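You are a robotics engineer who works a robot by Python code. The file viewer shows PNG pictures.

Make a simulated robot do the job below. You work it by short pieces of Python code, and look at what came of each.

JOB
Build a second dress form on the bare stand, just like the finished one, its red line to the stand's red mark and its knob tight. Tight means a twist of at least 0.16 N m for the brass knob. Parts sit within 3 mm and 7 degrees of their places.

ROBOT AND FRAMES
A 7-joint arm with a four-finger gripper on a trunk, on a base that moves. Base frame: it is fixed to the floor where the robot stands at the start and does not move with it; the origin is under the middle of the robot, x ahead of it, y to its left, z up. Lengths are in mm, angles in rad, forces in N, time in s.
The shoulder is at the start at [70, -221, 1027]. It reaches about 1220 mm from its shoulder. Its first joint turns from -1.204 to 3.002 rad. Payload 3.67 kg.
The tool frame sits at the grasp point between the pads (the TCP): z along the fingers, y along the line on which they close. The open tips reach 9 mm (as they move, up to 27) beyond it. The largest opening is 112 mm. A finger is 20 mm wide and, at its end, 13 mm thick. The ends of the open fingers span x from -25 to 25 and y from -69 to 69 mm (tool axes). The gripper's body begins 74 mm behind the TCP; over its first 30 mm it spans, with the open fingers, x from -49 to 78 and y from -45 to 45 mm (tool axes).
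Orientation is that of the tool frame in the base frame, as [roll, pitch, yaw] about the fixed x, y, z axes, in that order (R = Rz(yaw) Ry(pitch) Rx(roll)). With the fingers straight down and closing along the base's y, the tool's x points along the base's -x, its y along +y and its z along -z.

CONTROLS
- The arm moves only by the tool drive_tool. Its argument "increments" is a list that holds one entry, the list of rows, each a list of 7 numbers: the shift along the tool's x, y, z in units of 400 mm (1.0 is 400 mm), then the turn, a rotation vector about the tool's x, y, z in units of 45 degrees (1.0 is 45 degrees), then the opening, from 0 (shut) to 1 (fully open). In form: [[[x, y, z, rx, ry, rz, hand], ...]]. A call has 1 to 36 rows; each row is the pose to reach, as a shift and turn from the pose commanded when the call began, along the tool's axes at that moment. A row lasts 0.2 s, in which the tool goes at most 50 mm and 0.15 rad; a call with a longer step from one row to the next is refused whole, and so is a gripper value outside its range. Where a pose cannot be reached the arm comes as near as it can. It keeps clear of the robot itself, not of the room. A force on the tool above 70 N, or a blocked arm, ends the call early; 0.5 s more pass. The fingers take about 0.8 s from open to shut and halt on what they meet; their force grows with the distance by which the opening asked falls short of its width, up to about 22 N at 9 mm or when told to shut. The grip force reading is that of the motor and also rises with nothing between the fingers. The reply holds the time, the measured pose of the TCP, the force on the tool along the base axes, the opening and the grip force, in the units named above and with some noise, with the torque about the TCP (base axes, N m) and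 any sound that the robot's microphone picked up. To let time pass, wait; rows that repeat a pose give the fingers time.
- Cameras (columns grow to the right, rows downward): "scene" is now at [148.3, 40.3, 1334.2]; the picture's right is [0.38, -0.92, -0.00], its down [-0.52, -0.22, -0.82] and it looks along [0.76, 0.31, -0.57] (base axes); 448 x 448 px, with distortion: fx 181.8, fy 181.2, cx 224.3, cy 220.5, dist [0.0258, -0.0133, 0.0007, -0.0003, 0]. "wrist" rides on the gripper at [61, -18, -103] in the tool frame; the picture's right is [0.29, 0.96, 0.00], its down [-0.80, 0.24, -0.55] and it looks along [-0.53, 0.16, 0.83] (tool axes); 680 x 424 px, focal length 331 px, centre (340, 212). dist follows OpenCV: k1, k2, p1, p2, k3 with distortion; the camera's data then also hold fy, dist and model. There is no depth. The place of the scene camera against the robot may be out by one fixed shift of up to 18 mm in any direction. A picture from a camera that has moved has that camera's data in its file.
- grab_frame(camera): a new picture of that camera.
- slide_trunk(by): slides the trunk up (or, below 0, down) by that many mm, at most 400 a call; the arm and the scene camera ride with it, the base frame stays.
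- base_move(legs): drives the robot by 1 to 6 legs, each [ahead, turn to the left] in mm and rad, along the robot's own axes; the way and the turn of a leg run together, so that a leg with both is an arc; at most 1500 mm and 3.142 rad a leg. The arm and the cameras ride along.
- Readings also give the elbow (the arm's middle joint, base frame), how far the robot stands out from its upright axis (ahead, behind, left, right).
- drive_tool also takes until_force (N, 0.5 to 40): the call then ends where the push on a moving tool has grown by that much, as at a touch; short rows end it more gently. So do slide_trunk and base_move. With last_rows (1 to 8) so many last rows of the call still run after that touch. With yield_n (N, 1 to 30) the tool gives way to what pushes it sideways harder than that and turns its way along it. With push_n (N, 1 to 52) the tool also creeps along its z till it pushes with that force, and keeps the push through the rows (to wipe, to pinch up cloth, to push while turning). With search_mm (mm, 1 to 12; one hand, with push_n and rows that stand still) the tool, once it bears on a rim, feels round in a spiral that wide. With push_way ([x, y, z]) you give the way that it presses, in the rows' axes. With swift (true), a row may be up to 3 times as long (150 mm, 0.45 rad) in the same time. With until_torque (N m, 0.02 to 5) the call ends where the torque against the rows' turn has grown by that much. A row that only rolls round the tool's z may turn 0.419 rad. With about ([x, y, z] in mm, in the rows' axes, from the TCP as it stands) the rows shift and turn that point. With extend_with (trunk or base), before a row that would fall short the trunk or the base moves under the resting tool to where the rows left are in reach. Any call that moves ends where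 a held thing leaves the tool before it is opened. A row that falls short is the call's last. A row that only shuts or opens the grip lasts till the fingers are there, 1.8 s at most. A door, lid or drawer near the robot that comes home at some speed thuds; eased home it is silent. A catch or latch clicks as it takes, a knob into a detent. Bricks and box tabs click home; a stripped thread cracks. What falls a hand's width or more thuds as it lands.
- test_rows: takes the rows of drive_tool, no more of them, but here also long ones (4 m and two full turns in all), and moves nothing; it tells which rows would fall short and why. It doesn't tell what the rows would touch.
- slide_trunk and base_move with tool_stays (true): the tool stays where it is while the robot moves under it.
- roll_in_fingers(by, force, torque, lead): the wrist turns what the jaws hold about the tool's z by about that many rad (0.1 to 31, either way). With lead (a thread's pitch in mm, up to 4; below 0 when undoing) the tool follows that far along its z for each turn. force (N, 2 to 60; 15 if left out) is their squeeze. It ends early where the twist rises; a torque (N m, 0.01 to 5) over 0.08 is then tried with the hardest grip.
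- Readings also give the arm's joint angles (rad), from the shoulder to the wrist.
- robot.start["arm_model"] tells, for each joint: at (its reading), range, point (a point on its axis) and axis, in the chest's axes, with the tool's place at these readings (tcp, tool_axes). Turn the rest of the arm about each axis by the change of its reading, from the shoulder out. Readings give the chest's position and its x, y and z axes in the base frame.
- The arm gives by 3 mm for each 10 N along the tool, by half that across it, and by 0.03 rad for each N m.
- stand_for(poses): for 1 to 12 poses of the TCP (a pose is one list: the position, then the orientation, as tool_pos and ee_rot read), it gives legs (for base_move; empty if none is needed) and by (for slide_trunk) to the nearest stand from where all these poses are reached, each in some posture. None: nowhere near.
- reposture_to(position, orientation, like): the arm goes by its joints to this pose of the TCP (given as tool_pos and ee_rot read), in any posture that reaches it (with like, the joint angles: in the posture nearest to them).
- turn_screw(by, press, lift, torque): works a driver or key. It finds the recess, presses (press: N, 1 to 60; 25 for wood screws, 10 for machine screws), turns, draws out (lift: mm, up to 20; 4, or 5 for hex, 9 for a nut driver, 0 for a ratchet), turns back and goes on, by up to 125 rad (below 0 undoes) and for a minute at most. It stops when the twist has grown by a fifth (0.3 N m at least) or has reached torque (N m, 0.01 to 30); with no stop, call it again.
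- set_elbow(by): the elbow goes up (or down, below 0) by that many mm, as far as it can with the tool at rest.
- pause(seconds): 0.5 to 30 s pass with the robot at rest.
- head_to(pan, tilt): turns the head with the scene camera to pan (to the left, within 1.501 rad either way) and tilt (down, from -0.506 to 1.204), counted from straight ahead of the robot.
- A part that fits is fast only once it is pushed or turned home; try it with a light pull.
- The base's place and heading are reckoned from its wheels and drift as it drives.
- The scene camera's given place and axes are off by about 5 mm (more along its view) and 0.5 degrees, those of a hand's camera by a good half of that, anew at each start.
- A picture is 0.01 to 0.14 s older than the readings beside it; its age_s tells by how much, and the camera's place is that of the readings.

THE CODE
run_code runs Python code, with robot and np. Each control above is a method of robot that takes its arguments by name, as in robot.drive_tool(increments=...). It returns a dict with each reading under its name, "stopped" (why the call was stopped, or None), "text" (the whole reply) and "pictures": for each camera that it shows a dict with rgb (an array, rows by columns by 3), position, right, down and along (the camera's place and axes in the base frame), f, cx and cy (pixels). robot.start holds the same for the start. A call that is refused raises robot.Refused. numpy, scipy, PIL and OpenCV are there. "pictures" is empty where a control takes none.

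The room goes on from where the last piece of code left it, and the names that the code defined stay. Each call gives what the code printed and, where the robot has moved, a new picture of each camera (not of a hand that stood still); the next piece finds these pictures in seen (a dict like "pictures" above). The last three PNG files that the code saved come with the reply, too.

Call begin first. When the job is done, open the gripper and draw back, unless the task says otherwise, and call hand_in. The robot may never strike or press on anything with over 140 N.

Request:
begin()

```text
The code runs in /workdir/runs/start0.
t: 0.0
tool_pos: [271.9, 346.5, 1171.6]
ee_rot: [3.141, 0.001, -3.141]
wrist_force: [-0.7, 0.6, 0.6]
moment: [0.02, 0.01, -0.01]
opening: 112.0
finger_force: 0.1
joint angles: [2.185, -0.197, 1.932, 1.73, 2.201, 1.663, -1.072]
elbow: [476.5, -90.2, 1326.5]
trunk travel left (down, up): [-475.0, 365.0]
robot x, y, heading: [-0.7, -0.7, -0.002]
stands out: [571.0, 280.0, 424.0, 300.0]
chest position: [0.1, 0.4, 1026.1]
chest axes: [[1.0, 0.0, -0.0001], [0.0, 1.0, 0.0], [0.0001, 0.0, 1.0]]
head pan, tilt: [0.391, 0.604]
at 0 s; pictures: scene, wrist
```

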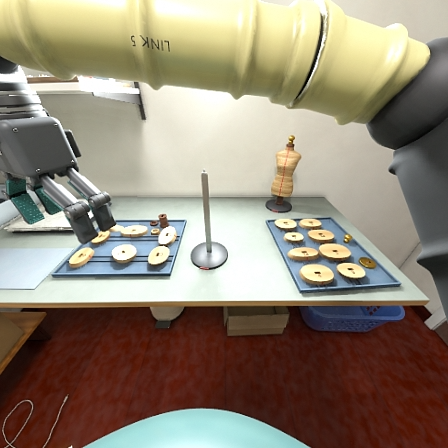

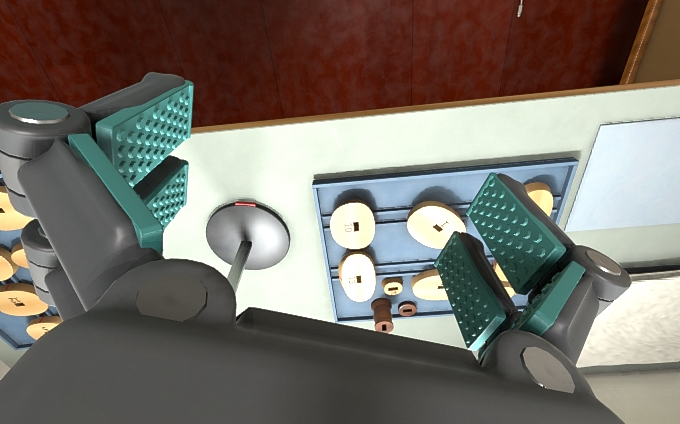

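```python
import numpy as np, cv2
from PIL import Image
s=robot.start
for k,v in s.items():
    if k=='pictures':
        for c,p in v.items():
            print(c,{kk:(vv if kk!='rgb' else vv.shape) for kk,vv in p.items()})
    else: print(k,v)
im=Image.fromarray(s['pictures']['scene']['rgb'])
im.crop((40,120,420,320)).resize((1520,800),Image.LANCZOS).save('a.png')
im=Image.fromarray(s['pictures']['wrist']['rgb'])
im.resize((1360,848),Image.LANCZOS).save('b.png')
```

```text
stopped None
text t: 0.0
tool_pos: [271.9, 346.5, 1171.6]
ee_rot: [3.141, 0.001, -3.141]
wrist_force: [-0.7, 0.6, 0.6]
moment: [0.02, 0.01, -0.01]
opening: 112.0
finger_force: 0.1
joint angles: [2.185, -0.197, 1.932, 1.73, 2.201, 1.663, -1.072]
elbow: [476.5, -90.2, 1326.5]
trunk travel left (down, up): [-475.0, 365.0]
robot x, y, heading: [-0.7, -0.7, -0.002]
stands out: [571.0, 280.0, 424.0, 300.0]
chest position: [0.1, 0.4, 1026.1]
chest axes: [[1.0, 0.0, -0.0001], [0.0, 1.0, 0.0], [0.0001, 0.0, 1.0]]
head pan, tilt: [0.391, 0.604]
t 0.0
tool_pos [271.9, 346.5, 1171.6]
ee_rot [3.141, 0.001, -3.141]
wrist_force [-0.7, 0.6, 0.6]
moment [0.02, 0.01, -0.01]
opening 112.0
finger_force 0.1
joint angles [2.185, -0.197, 1.932, 1.73, 2.201, 1.663, -1.072]
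elbow [476.5, -90.2, 1326.5]
trunk travel left (down, up) [-475.0, 365.0]
robot x, y, heading [-0.7, -0.7, -0.002]
stands out [571.0, 280.0, 424.0, 300.0]
chest position [0.1, 0.4, 1026.1]
chest axes [[1.0, 0.0, -0.0001], [0.0, 1.0, 0.0], [0.0001, 0.0, 1.0]]
head pan, tilt [0.391, 0.604]
scene {'position': array([ 148.3,   40.3, 1334.2]), 'right': array([ 3.806e-01, -9.248e-01, -1.000e-04]), 'down': array([-0.5247, -0.2159, -0.8234]), 'along': array([ 0.7615,  0.3134, -0.5674]), 'f': 181.8, 'cx': 224.3, 'cy': 220.5, 'fy': 181.2, 'dist': array([ 0.0258, -0.0133,  0.0007, -0.0003,  0.    ]), 'model': 'radial', 'age_s': 0.051, 'rgb': (448, 448, 3)}
wrist {'position': array([ 211. ,  327.1, 1273.6]), 'right': array([-0.2881,  0.9576,  0.0023]), 'down': array([0.798 , 0.2387, 0.5535]), 'along': array([ 0.5295,  0.1612, -0.8329]), 'f': 331.1, 'cx': 340.0, 'cy': 212.0, 'age_s': 0.016, 'rgb': (424, 680, 3)}
arm_model {'at': [2.18445, -0.19722, 1.93278, 1.72997, 2.20069, 1.66295, -1.07198], 'range': [[-1.15192, 2.96706], [-0.40143, 2.56563], [-2.56563, 2.56563], [0.03491, 2.51327], [-2.86234, 2.86234], [-2.00713, 2.00713], [-3.00197, 3.00197]], 'point': [[69.9, -136.2, 0.1], [69.9, -221.5, 0.1], [194.9, -190.9, 88.2], [473.8, -86.0, 300.5], [427.5, 60.7, 336.1], [272.0, 346.1, 366.2], [272.0, 346.1, 311.2]], 'axis': [[0.0, -1.0, 0.0], [0.5759, 0.0, -0.8175], [0.8016, 0.196, 0.5648], [-0.4819, -0.3472, 0.8045], [-0.4763, 0.8744, 0.0921], [-0.8782, -0.4784, -0.0002], [0.0002, 0.0001, -1.0]], 'slides': [False, False, False, False, False, False, False], 'tcp': [272.1, 346.1, 144.7], 'tool_axes': [[-1.0, 0.0001, -0.0002], [0.0001, 1.0, 0.0001], [0.0002, 0.0001, -1.0]]}
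at 0 s; pictures: a.png, b.png
```

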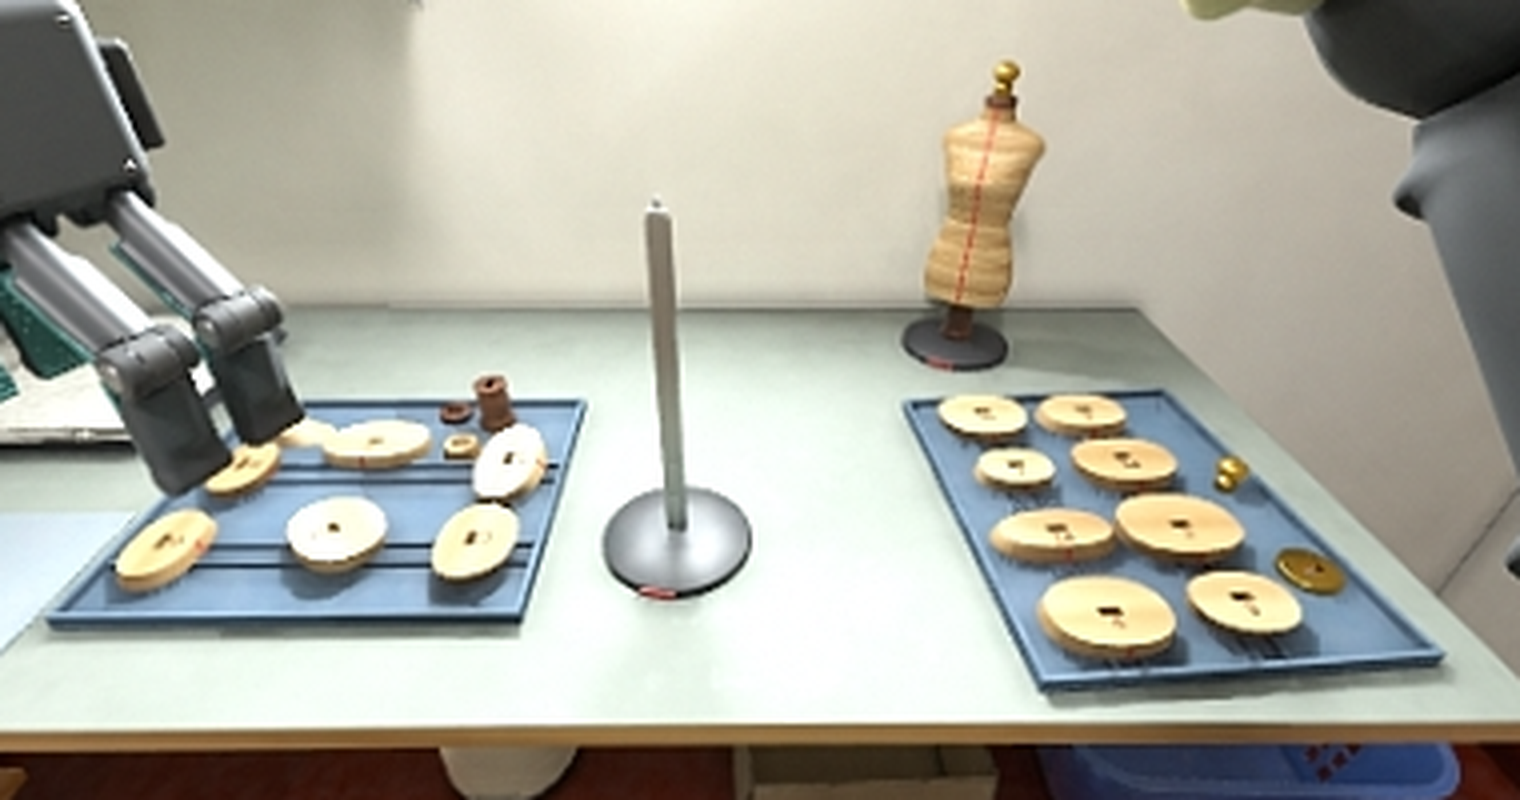

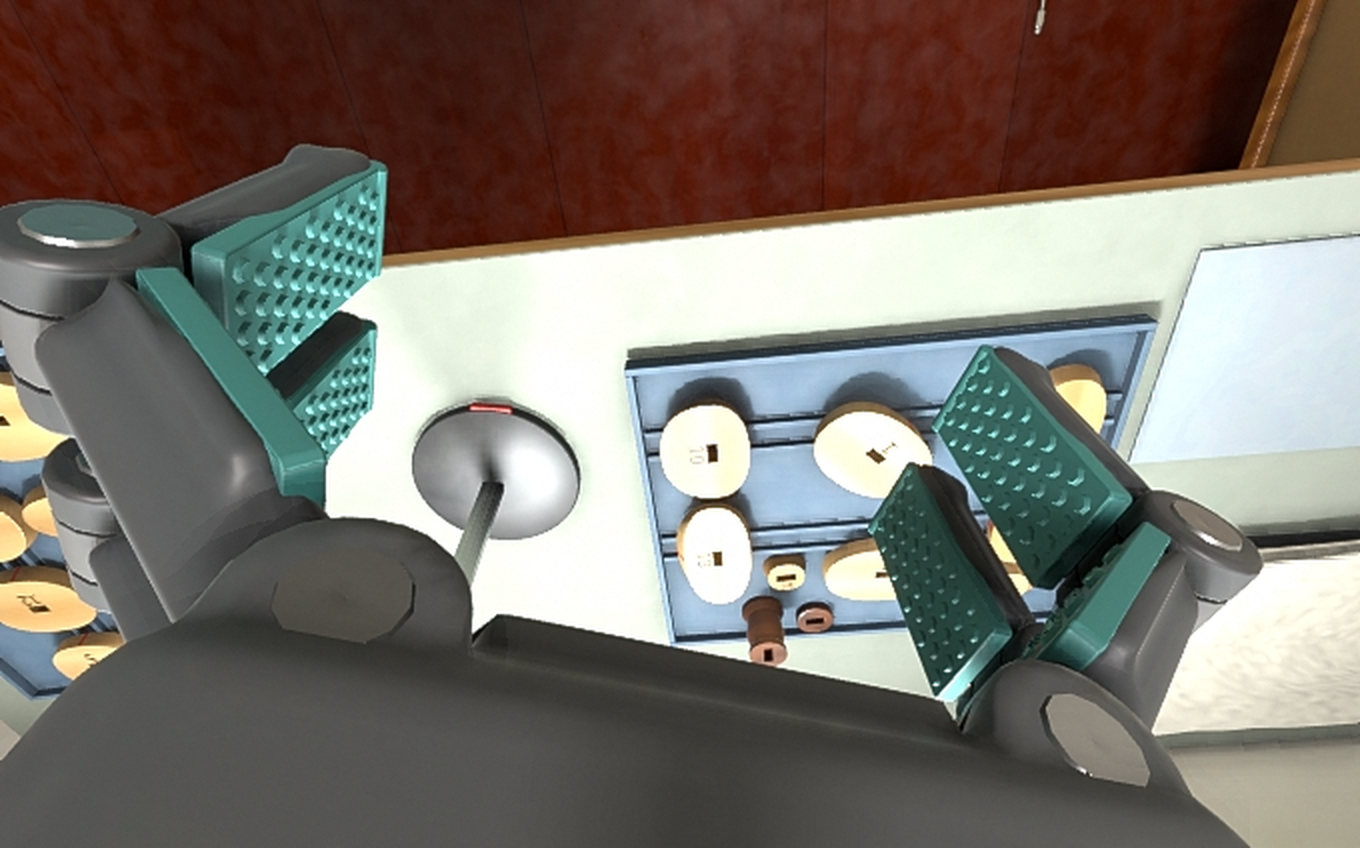

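```python
from scipy.spatial.transform import Rotation as Rot
import pickle, time
np.set_printoptions(precision=2,suppress=True,linewidth=160)
def ray(p,u,v):
    if 'dist' in p and p['dist'] is not None:
        K=np.array([[p['f'],0,p['cx']],[0,p.get('fy',p['f']),p['cy']],[0,0,1.]])
        x,y=cv2.undistortPoints(np.array([[[u,v]]],float),K,np.array(p['dist'],float))[0,0]
    else:
        x=(u-p['cx'])/p['f']; y=(v-p['cy'])/p['f']
    d=x*np.array(p['right'])+y*np.array(p['down'])+np.array(p['along'])
    return np.array(p['position'],float),d/np.linalg.norm(d)
def onz(p,u,v,z):
    o,d=ray(p,u,v); return o+d*(z-o[2])/d[2]
def tri(obs):
    A=np.zeros((3,3));b=np.zeros(3);rs=[ray(*o) for o in obs]
    for o,d in rs:
        M=np.eye(3)-np.outer(d,d);A+=M;b+=M@o
    X=np.linalg.solve(A,b)
    return X,[round(float(np.linalg.norm(np.cross(X-o,d))),1) for o,d in rs]
def proj(p,X):
    X=np.atleast_2d(X)-p['position']
    c=np.stack([X@p['right'],X@p['down'],X@p['along']],1)
    x=c[:,0]/c[:,2];y=c[:,1]/c[:,2]
    if 'dist' in p and p['dist'] is not None:
        k1,k2,p1,p2,k3=p['dist'];r2=x*x+y*y;g=1+k1*r2+k2*r2*r2+k3*r2**3
        x,y=x*g+2*p1*x*y+p2*(r2+2*x*x),y*g+p1*(r2+2*y*y)+2*p2*x*y
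    return np.stack([x*p['f']+p['cx'],y*p.get('fy',p['f'])+p['cy']],1)
S0=s['pictures']['scene'];W0=s['pictures']['wrist']
def sa(x,y): return (40+(x+.5)/4-.5,120+(y+.5)/4-.5)
def wb(x,y): return ((x+.5)/2-.5,(y+.5)/2-.5)
for n,a,b in [('postfoot',(677,526),(492,484)),('red',(657,594),(490,409)),('trayc',(524,620),(627,367)),('trayc2',(50,618),(1157,321)),('s10',(472,538),(712,453)),('s1',(334,527),(877,456)),('spool',(491,383),(768,655))]:
    print(n,tri([(S0,*sa(*a)),(W0,*wb(*b))]))
```

```text
postfoot (array([576.73, 279.1 , 857.98]), [2.6, 2.6])
red (array([512.67, 266.19, 843.37]), [0.1, 0.1])
trayc (array([449.67, 358.26, 838.57]), [0.0, 0.0])
trayc2 (array([297.94, 691.9 , 862.06]), [1.6, 1.6])
s10 (array([487.83, 435.95, 868.08]), [0.9, 0.9])
s1 (array([450.  , 553.65, 873.81]), [0.1, 0.1])
spool (array([661.87, 544.02, 900.44]), [1.5, 1.5])
at 0 s; pictures: none, as the robot has not moved
```

```python
for n,a,z in [('edgeL',(0,725),838),('edgeR',(1500,725),838),('backR',(1138,310),838),('backL',(400,308),838),
 ('Rtray a',(1040,688),845),('Rtray b',(1443,655),845),('Rtray c',(1165,393),845),('Rtray d',(905,402),845),
 ('Ltray a',(524,620),845),('Ltray b',(50,618),845),('Ltray c',(586,401),845),('form base',(955,340),850),('knob',(1230,475),860),('washer',(1310,570),850)]:
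    print(n,onz(S0,*sa(*a),z))
def height_at(p,u,v,xy):
    o,d=ray(p,u,v); t=((np.array(xy)-o[:2])@d[:2])/(d[:2]@d[:2]); return o+d*t
print(height_at(S0,*sa(657,208),(577,279)),height_at(S0,*sa(657,198),(577,279)))
fb=onz(S0,*sa(957,338),852);print(fb)
print(height_at(S0,*sa(1008,62),fb[:2]))
```

```text
edgeL [228.94 653.65 838.  ]
edgeR [ 643.45 -354.74  838.  ]
backR [1262.31 -135.51  838.  ]
backL [854.89 872.26 838.  ]
Rtray a [541.43 -42.99 845.  ]
Rtray b [ 693.46 -331.57  845.  ]
Rtray c [1020.98 -155.22  845.  ]
Rtray d [882.97 129.03 845.  ]
Ltray a [445.73 354.13 845.  ]
Ltray b [301.68 715.69 845.  ]
Ltray c [740.61 480.6  845.  ]
form base [1047.92   96.75  850.  ]
knob [ 855.  -199.2  860. ]
washer [ 750.73 -251.39  850.  ]
[ 577.78  277.59 1161.62] [ 577.99  277.2  1168.57]
[1050.75   94.88  852.  ]
[1050.5    98.64 1191.22]
at 0 s; pictures: none, as the robot has not moved
```

```python
r=robot.slide_trunk(by=250)
print(r['text'])
```

```text
t: 3.7
tool_pos: [273.0, 346.2, 1421.9]
ee_rot: [3.141, 0.001, -3.141]
wrist_force: [-0.4, 0.3, 0.3]
moment: [-0.01, 0.02, 0.01]
opening: 112.0
finger_force: 0.0
joint angles: [2.185, -0.197, 1.934, 1.728, 2.203, 1.665, -1.073]
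elbow: [472.6, -87.1, 1575.0]
trunk travel left (down, up): [-725.0, 115.0]
robot x, y, heading: [-0.7, -0.7, -0.002]
stands out: [571.0, 280.0, 424.0, 300.0]
chest position: [0.5, 0.1, 1274.0]
chest axes: [[1.0, 0.0, -0.0001], [0.0, 1.0, 0.0001], [0.0001, -0.0001, 1.0]]
head pan, tilt: [0.391, 0.604]
at 4 s; pictures: scene, wrist
```

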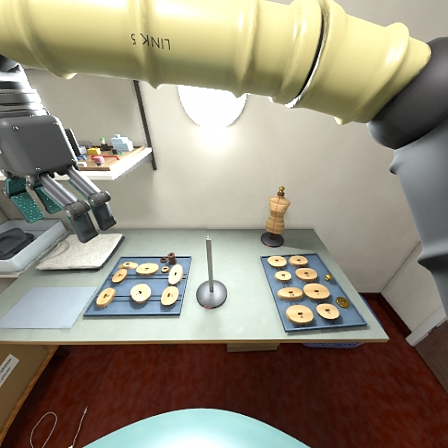

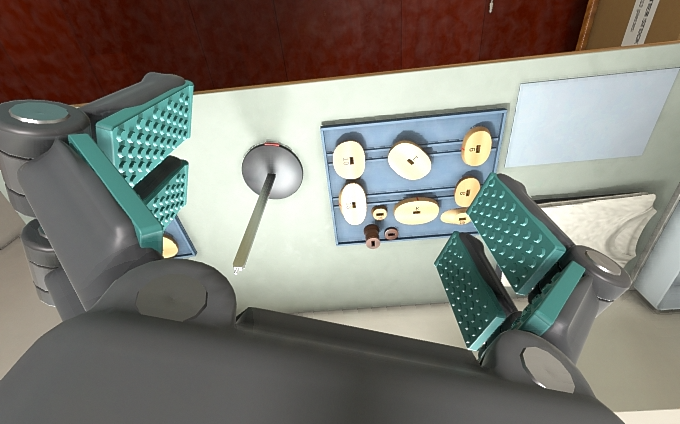

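```python
S1=seen['scene'];W1=seen['wrist']
ST={'r':r}
def pose(r=None):
    r=r or ST['r']
    return np.array(r['tool_pos'],float),Rot.from_euler('xyz',r['ee_rot']).as_matrix()
AM=s['arm_model']
def fk_chest(q):
    T=np.eye(4);pts=[]
    for i in range(7):
        p=np.array(AM['point'][i]);a=np.array(AM['axis'][i]);a=a/np.linalg.norm(a)
        pts.append(T[:3,:3]@p+T[:3,3])
        Ri=Rot.from_rotvec(a*(q[i]-AM['at'][i])).as_matrix()
        Ti=np.eye(4);Ti[:3,:3]=Ri;Ti[:3,3]=p-Ri@p
        T=T@Ti
    tcp=T[:3,:3]@np.array(AM['tcp'])+T[:3,3]
    Rt=T[:3,:3]@np.array(AM['tool_axes']).T
    return np.array(pts),tcp,Rt
def fk(r=None):
    r=r or ST['r']
    pts,tcp,Rt=fk_chest(r['joint angles'])
    C=np.array(r['chest axes']).T;c=np.array(r['chest position'])
    return pts@C.T+c,C@tcp+c,C@Rt
print(fk())
def brief(r=None):
    r=r or ST['r']
    print('t',r['t'],'pos',r['tool_pos'],'rot',r['ee_rot'],'F',r['wrist_force'],'M',r['moment'],'open',r['opening'],'ff',r['finger_force'],'\n  q',r['joint angles'],'elbow',r['elbow'],'chest',r['chest position'],'stopped',r['stopped'])
    extra=[l for l in r['text'].split('\n') if l.split(':')[0] not in ('t','tool_pos','ee_rot','wrist_force','moment','opening','finger_force','joint angles','elbow','trunk travel left (down, up)','robot x, y, heading','stands out','chest position','chest axes','head pan, tilt')]
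    if extra: print('  ',extra)
def mkrows(wps,p0,R0,g0,step=45,astep=0.14):
    rows=[];pa,Ra,ga=p0,R0,g0
    for (pb,Rb,gb) in wps:
        rv=Rot.from_matrix(Ra.T@Rb).as_rotvec()
        n=max(1,int(np.ceil(np.linalg.norm(pb-pa)/step)),int(np.ceil(np.linalg.norm(rv)/astep)))
        for k in range(1,n+1):
            f=k/n;p=pa+(pb-pa)*f;R=Ra@Rot.from_rotvec(rv*f).as_matrix()
            rows.append(list(R0.T@(p-p0)/400)+list(Rot.from_matrix(R0.T@R).as_rotvec()/(np.pi/4))+[float(gb)])
        pa,Ra,ga=pb,Rb,gb
    return [[float(x) for x in row] for row in rows]
print(tri([(S0,144,119),(S1,155,168)]))
Image.fromarray(S1['rgb']).crop((0,60,300,260)).resize((1200,800),Image.LANCZOS).save('a.png')
```

```text
(array([[  70.4 , -136.1 , 1274.08],
       [  70.4 , -221.4 , 1274.07],
       [ 195.37, -190.84, 1362.23],
       [ 474.17,  -86.06, 1574.72],
       [ 428.04,   60.62, 1610.66],
       [ 272.86,  346.12, 1641.45],
       [ 272.78,  346.08, 1586.45]]), array([ 272.63,  345.95, 1419.95]), array([[-1., -0., -0.],
       [-0.,  1., -0.],
       [ 0., -0., -1.]]))
(array([ 960.05,  807.57, 1233.49]), [0.1, 0.1])
at 4 s; pictures: a.png
```

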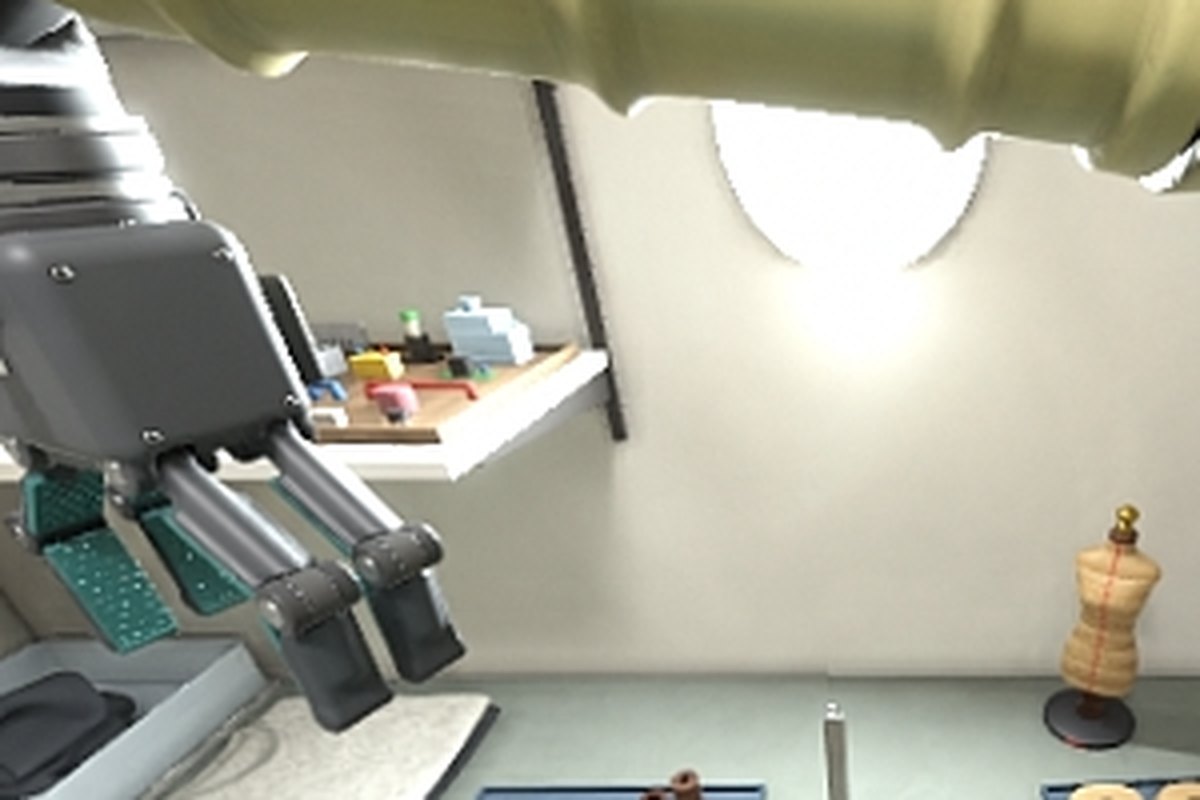

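```python
TA=0.39
def Rz(a): return Rot.from_euler('z',a).as_matrix()
def Ry(a): return Rot.from_euler('y',a).as_matrix()
def Rx(a): return Rot.from_euler('x',a).as_matrix()
def T2B(u,v,z): return Rz(TA)@np.array([u,v,z],float)
def B2T(p): return Rz(-TA)@np.array(p,float)
def Rdown(yaw=0,tilt=0):
    # yaw in table frame; tilt>0: +x (camera) side goes up, fingers lean toward tool +x side
    return Rz(TA+yaw)@np.diag([-1.,1,-1])@Ry(tilt)
G={'g':1.0}
def drive(rows,**kw):
    r=robot.drive_tool(increments=[rows],**kw);ST['r']=r;return r
def path(wps,step=45,astep=0.14,test=True,hold=0,**kw):
    p0,R0=pose()
    wps=[(np.array(w[0],float),w[1],w[2] if len(w)>2 else G['g']) for w in wps]
    rows=mkrows(wps,p0,R0,G['g'],step,astep)
    rows+= [rows[-1]]*hold
    assert len(rows)<=36,len(rows)
    G['g']=wps[-1][2]
    return drive(rows,**kw)
def test(wps):
    p0,R0=pose()
    wps=[(np.array(w[0],float),w[1],w[2] if len(w)>2 else G['g']) for w in wps]
    rows=mkrows(wps,p0,R0,G['g'])
    t=robot.test_rows(increments=[rows]);return t
t=test([(T2B(540,-380,1400),Rdown()),(T2B(540,-380,1100),Rdown())]);print(t['text'])
```

```text
every row is in reach
at 4 s; pictures: scene, wrist
```

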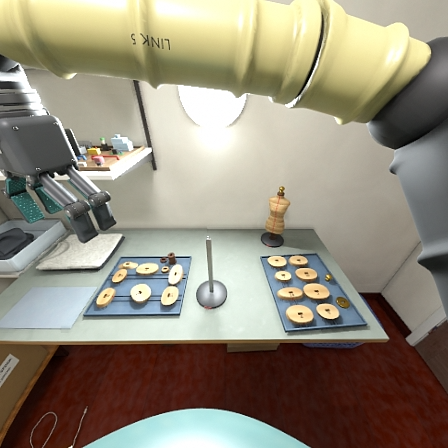

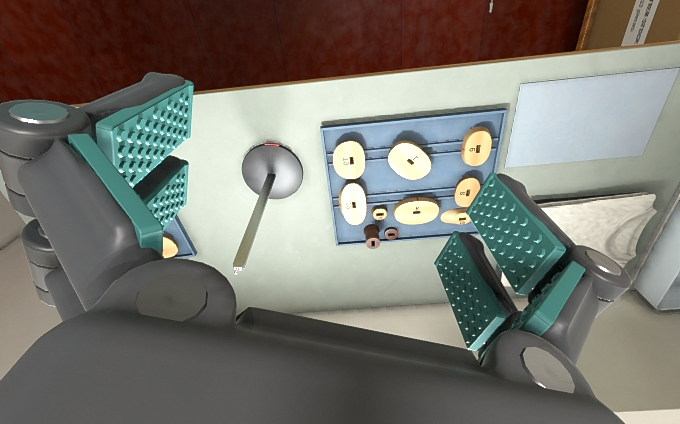

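```python
path([(T2B(560,-380,1400),Rdown())]);brief()
r=path([(T2B(560,-380,1050),Rdown())]);brief()
def up(p,name='a.png',k=2,box=None,rot=0):
    im=Image.fromarray(p['rgb'])
    if box: im=im.crop(box)
    im=im.resize((int(im.width*k),int(im.height*k)),Image.LANCZOS)
    if rot: im=im.rotate(rot,expand=True)
    im.save(name)
print(r['pictures'].keys())
```

```text
t 7.6 pos [664.5, -137.1, 1398.7] rot [-3.141, -0.005, -2.756] F [0.0, 0.3, -1.0] M [-0.02, 0.05, 0.01] open 112.0 ff 0.0 
  q [2.166, 0.712, 1.478, 1.766, 2.075, 1.775, -2.443] elbow [416.7, -535.2, 1509.0] chest [0.5, -0.4, 1278.7] stopped None
   ["joints allow a turn about the tool's z of: [6.109, -0.524]"]
t 9.7 pos [661.7, -139.8, 1052.5] rot [3.14, 0.001, -2.747] F [-0.8, -0.1, -0.2] M [0.0, -0.02, 0.0] open 112.0 ff 0.0 
  q [1.824, 0.784, 1.255, 2.014, 1.674, 1.372, -2.344] elbow [453.8, -562.1, 1364.2] chest [0.1, -0.5, 1277.5] stopped None
   ["joints allow a turn about the tool's z of: [5.411, -0.524]"]
dict_keys([])
at 10 s; pictures: scene, wrist
```

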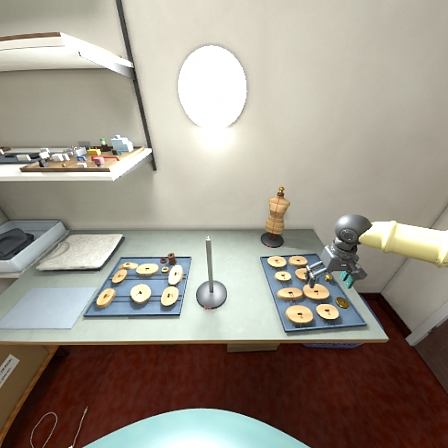

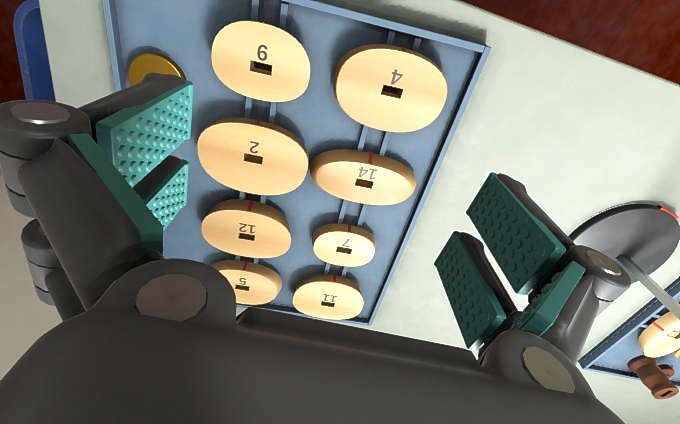

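```python
PIC={}
def snap(name=None,cam='wrist'):
    r=robot.grab_frame(camera=cam);ST['r']=r;p=r['pictures'][cam]
    p=dict(p);p['tool']=pose(r);p['opening']=r['opening']
    if name: PIC[name]=p
    return p
p=snap('r1');up(p,'a.png',3,(100,0,500,330),180)
print(B2T([1050.75,94.88,852]))
r=path([(T2B(800,-330,1080),Rdown(0,-0.45))]);brief()
p=snap('f1');up(p,'b.png',2,None,180)
```

```text
Traceback (most recent call last):
  File "code8", line 8, in <module>
    p=snap('r1');up(p,'a.png',3,(100,0,500,330),180)
  File "code8", line 5, in snap
    p=dict(p);p['tool']=pose(r);p['opening']=r['opening']
                        ~~~~^^^
  File "code5", line 6, in pose
    return np.array(r['tool_pos'],float),Rot.from_euler('xyz',r['ee_rot']).as_matrix()
                    ~^^^^^^^^^^^^
KeyError: 'tool_pos'
at 10 s; pictures: none, as the robot has not moved
```

```python
ST['r']=robot.pause(seconds=0.5)
def snap(name=None,cam='wrist'):
    r=robot.grab_frame(camera=cam);p=dict(r['pictures'][cam])
    p['tool']=pose();p['opening']=ST['r']['opening']
    if name: PIC[name]=p
    return p
p=snap('r1');up(p,'a.png',3,(100,0,500,330),180)
print(B2T([1050.75,94.88,852]))
r=path([(T2B(760,-330,1080),Rdown(0,-0.6))]);brief()
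p=snap('f1');up(p,'b.png',2,None,180)
```

```text
[1007.92 -311.73  852.  ]
t 12.3 pos [829.9, -14.1, 1077.2] rot [-3.14, 0.601, -2.749] F [0.3, 1.5, -0.2] M [-0.01, 0.04, 0.03] open 112.0 ff 0.1 
  q [1.747, 0.609, 1.311, 1.845, 1.157, 1.009, -2.128] elbow [512.6, -489.9, 1348.2] chest [0.5, -0.8, 1278.8] stopped None
   ["joints allow a turn about the tool's z of: [5.76, -4.363]"]
at 12 s; pictures: scene, wrist, a.png, b.png
```

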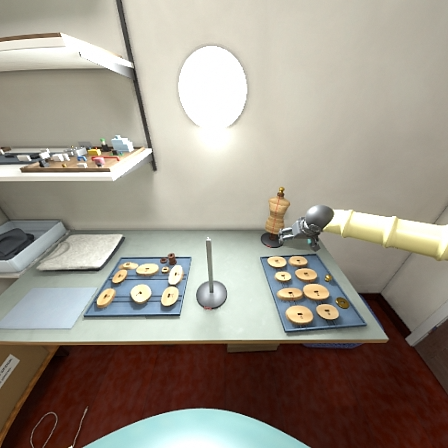

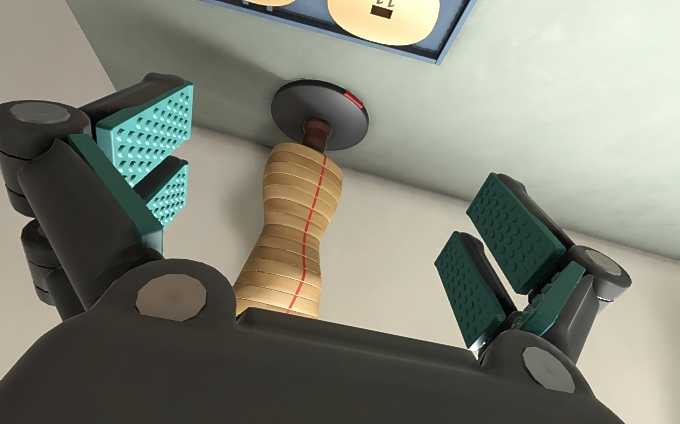

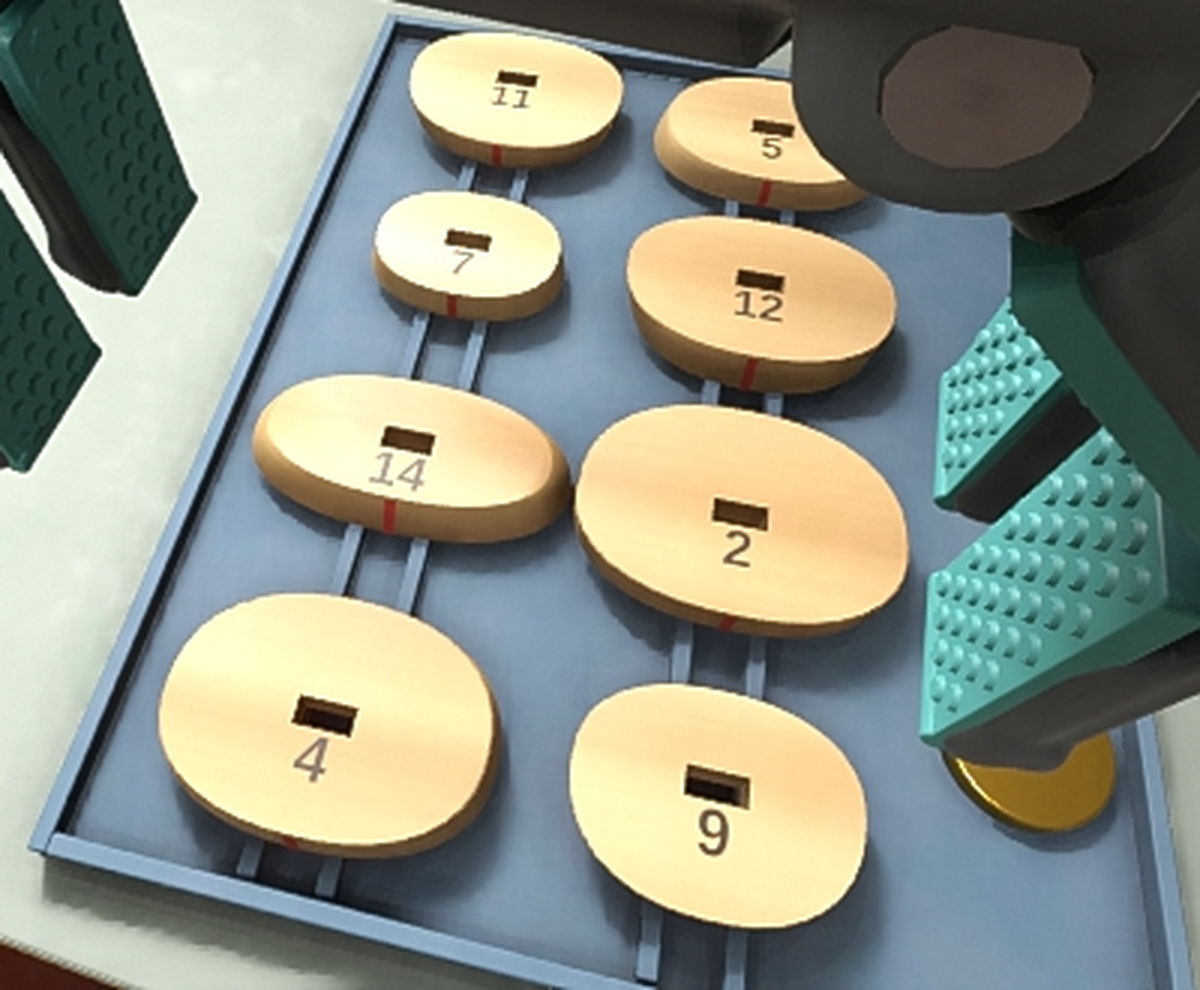

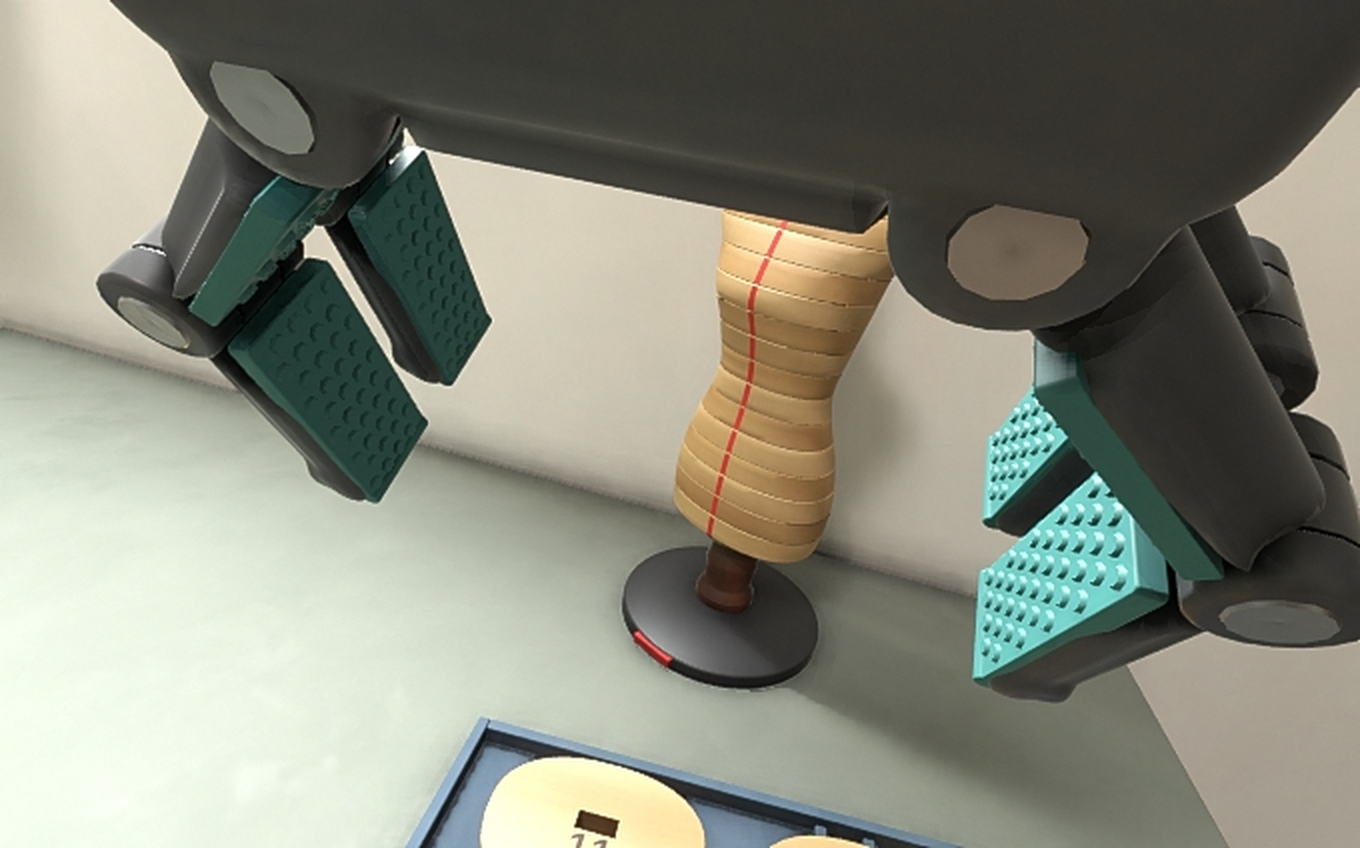

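```python
r=path([(T2B(790,-310,1020),Rdown(0,-0.95))]);brief()
p=snap('f2');up(p,'a.png',3,(180,0,520,320),180)
r=path([(T2B(850,-310,1200),Rdown(0,-0.95))]);brief()
p=snap('f3');up(p,'b.png',3,(180,0,520,320),180)
```

```text
t 14.0 pos [846.6, 12.6, 1017.9] rot [3.134, 0.95, -2.76] F [0.0, -0.1, -0.6] M [-0.03, 0.01, 0.01] open 112.0 ff 0.2 
  q [1.581, 0.616, 1.316, 1.897, 0.536, 0.89, -1.773] elbow [514.1, -493.1, 1265.1] chest [0.7, -0.3, 1267.8] stopped None
   ["joints allow a turn about the tool's z of: [5.76, -3.142]"]
t 15.5 pos [903.2, 36.0, 1202.3] rot [-3.135, 0.949, -2.751] F [1.2, -0.5, 0.9] M [0.02, 0.05, 0.0] open 112.0 ff 0.1 
  q [1.813, 0.543, 1.375, 1.756, 0.923, 0.897, -1.998] elbow [522.3, -459.7, 1373.1] chest [-0.5, -0.1, 1269.8] stopped None
   ["joints allow a turn about the tool's z of: [5.76, -3.491]"]
at 15 s; pictures: scene, wrist, a.png, b.png
```

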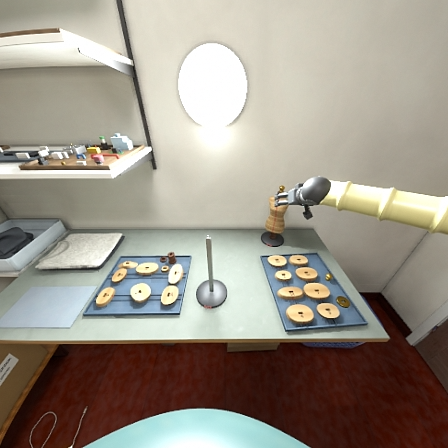

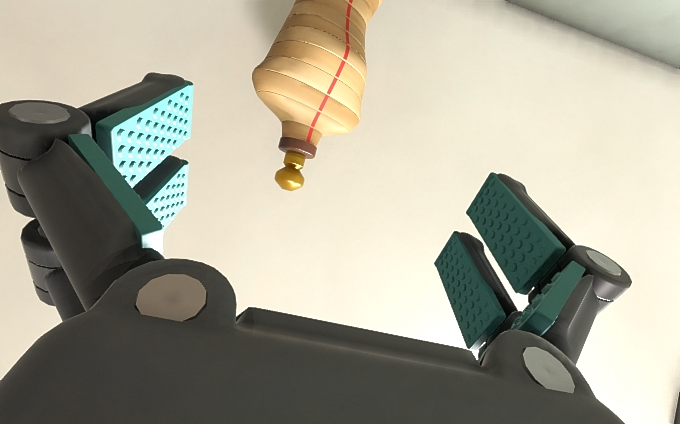

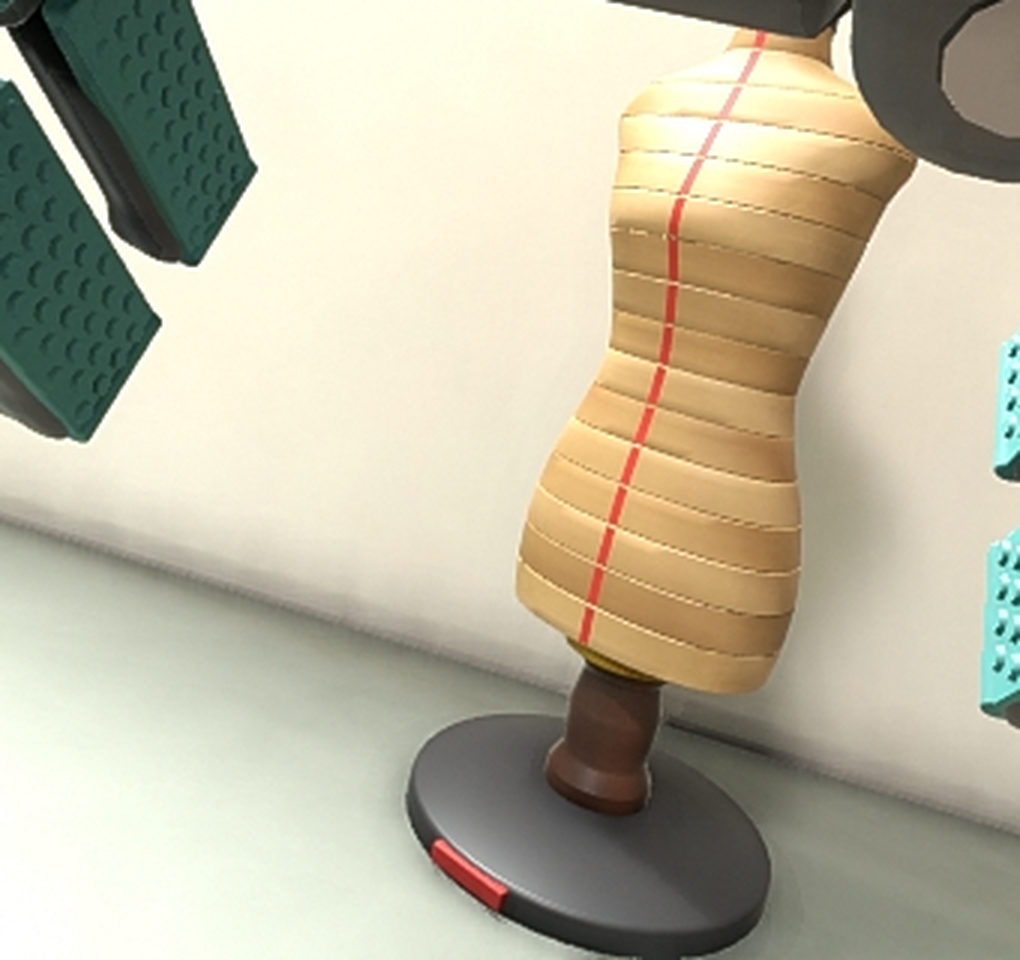

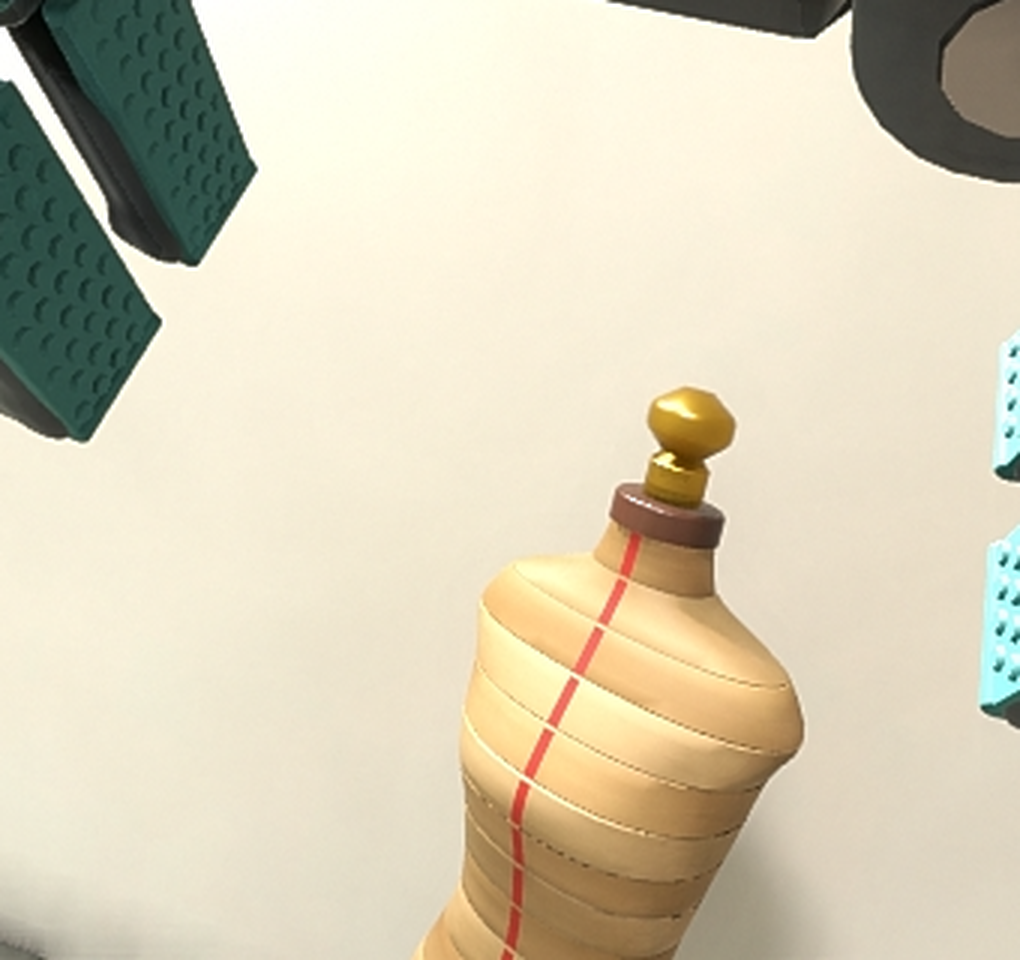

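```python
r=path([(T2B(830,-310,1100),Rdown(0,-0.95)),(T2B(890,-305,945),Rdown(0,-0.9))]);brief()
p=snap('f4');up(p,'a.png',3,(180,0,520,320),180)
```

```text
t 17.9 pos [941.6, 54.1, 945.8] rot [3.133, 0.905, -2.75] F [-0.7, -0.9, -0.7] M [0.0, -0.01, -0.01] open 112.0 ff 0.1 
  q [1.566, 0.44, 1.257, 1.574, 0.646, 0.728, -1.855] elbow [555.8, -412.3, 1232.4] chest [0.7, -0.2, 1246.7] stopped None
   ["joints allow a turn about the tool's z of: [5.76, -3.491]"]
at 18 s; pictures: scene, wrist, a.png
```

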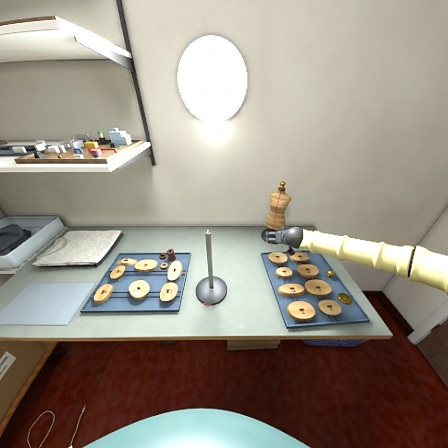

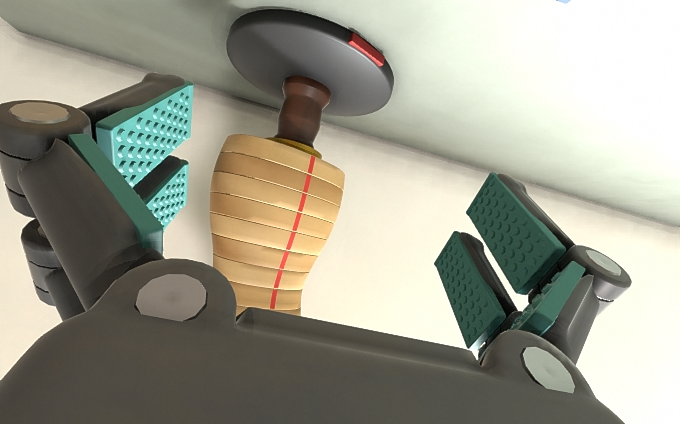

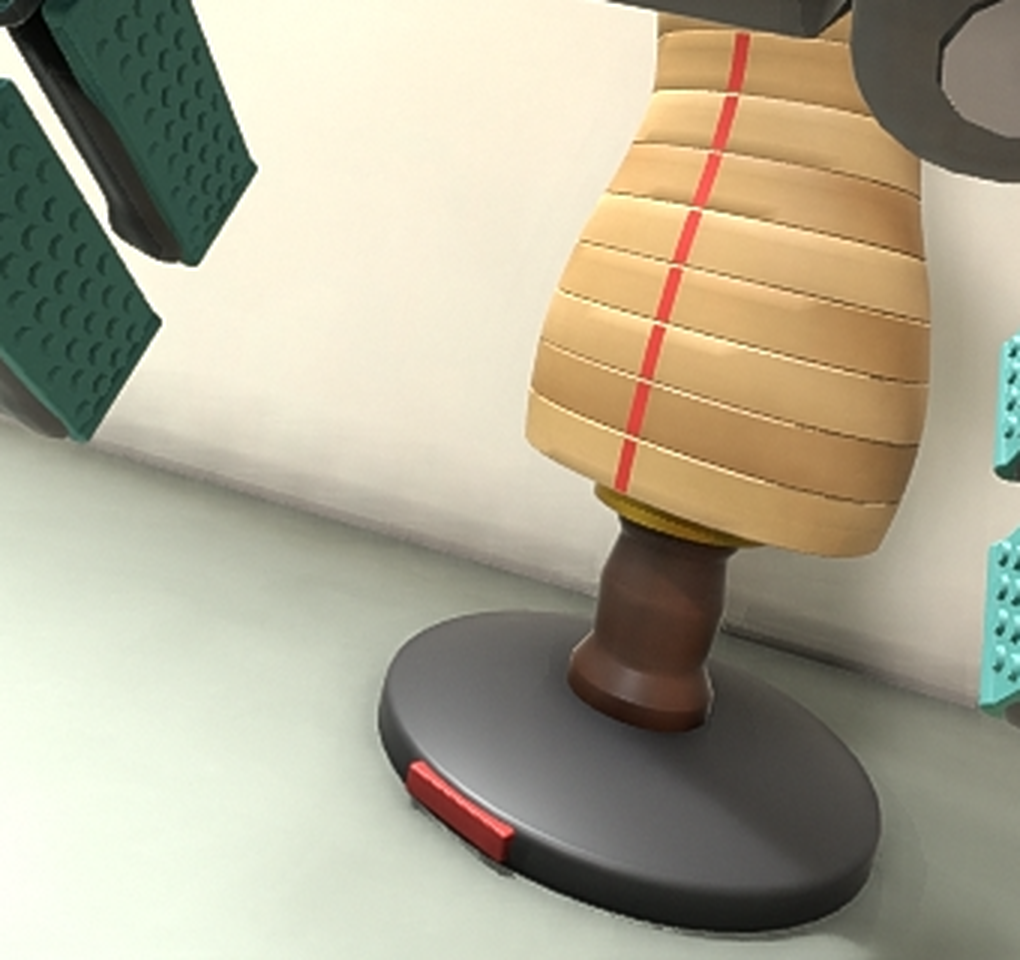

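```python
r=path([(T2B(780,-310,1100),Rdown(0,-0.8)),(T2B(450,-310,1350),Rdown(0,0))]);brief()
for px in [(55,412),(85,408),(32,440),(57,352),(20,420),(230,350),(278,350)]:
    print(px,B2T(onz(S1,*px,0)))
r=robot.head_to(pan=1.2,tilt=1.15);ST['r']=r
print(r['stands out'])
```

```text
t 21.4 pos [532.9, -108.5, 1351.0] rot [-3.134, -0.002, -2.757] F [0.1, -0.1, 0.2] M [0.05, 0.0, -0.01] open 112.0 ff 0.0 
  q [2.272, 0.77, 1.466, 2.066, 2.192, 1.679, -2.225] elbow [377.2, -558.1, 1501.3] chest [-1.2, -0.7, 1247.6] stopped None
   ["joints allow a turn about the tool's z of: [5.76, -0.873]"]
(55, 412) [ 400.3  1005.54    0.  ]
(85, 408) [423.46 832.1    0.  ]
(32, 440) [ 270.59 1060.68    0.  ]
(57, 352) [ 722.43 1223.73    0.  ]
(20, 420) [ 351.17 1196.52    0.  ]
(230, 350) [733.79 -61.73   0.  ]
(278, 350) [ 734.67 -421.18   -0.  ]
[585.0, 280.0, 300.0, 639.0]
at 23 s; pictures: scene, wrist
```

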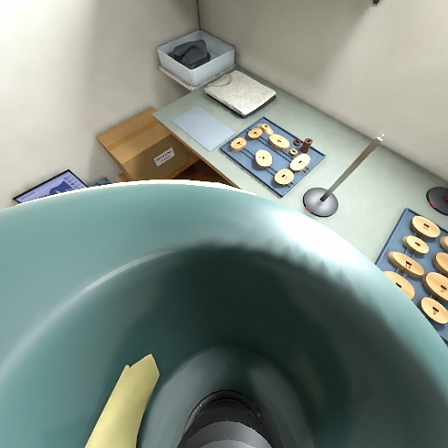

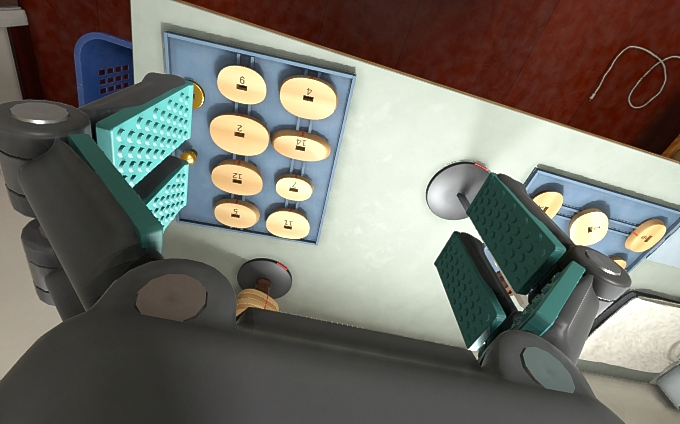

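```python
def onu(p,px,py,u):
    o,d=ray(p,px,py);o=B2T(o);d=B2T(d);return o+d*(u-o[0])/d[0]
c=onu(S1,152,148,1185);print(c); print(B2T(onz(S1,112,171,c[2])))
print(B2T(onz(S1,300,229,838)),B2T(onz(S1,130,229,838)))
r=robot.head_to(pan=0.0,tilt=0.6);ST['r']=r
r=robot.set_elbow(by=120);ST['r']=r;brief();print(r['stands out'])
```

```text
[1185.    370.07 1345.84]
[ 822.69  401.02 1345.84]
[1131.35 -528.17  838.  ] [1131.38  614.33  838.  ]
t 26.3 pos [530.8, -108.7, 1350.2] rot [-3.137, -0.006, -2.755] F [-0.5, 0.2, 0.3] M [-0.01, -0.04, 0.03] open 112.0 ff 0.2 
  q [2.649, 0.67, 1.011, 2.063, 2.368, 1.44, -2.436] elbow [289.6, -518.5, 1615.2] chest [-0.2, -0.0, 1246.6] stopped None
[589.0, 280.0, 300.0, 613.0]
at 26 s; pictures: scene, wrist
```

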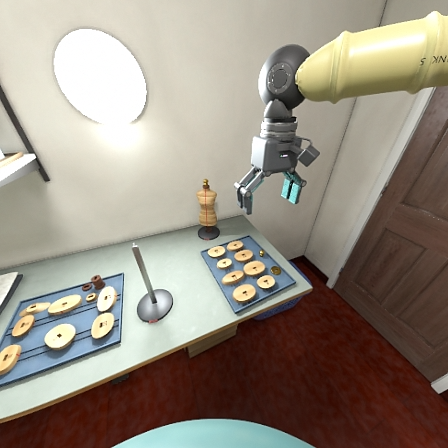

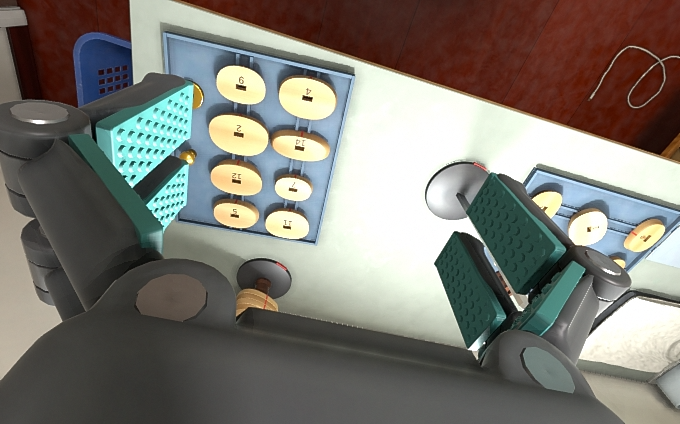

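```python
r=robot.base_move(legs=[[0,1.57],[235,0],[0,-1.18]]);ST['r']=r;brief();print(r['robot x, y, heading'],r['stands out'])
```

```text
t 35.0 pos [511.7, 354.4, 1350.8] rot [-3.134, -0.007, -2.337] F [0.3, 0.5, -0.8] M [-0.03, -0.01, 0.03] open 112.0 ff 0.1 
  q [2.646, 0.67, 1.012, 2.063, 2.365, 1.44, -2.433] elbow [456.9, -121.5, 1609.7] chest [-18.4, 238.8, 1246.3] stopped None
[-16.9, 236.6, 0.419] [591.0, 280.0, 300.0, 613.0]
at 35 s; pictures: scene, wrist
```

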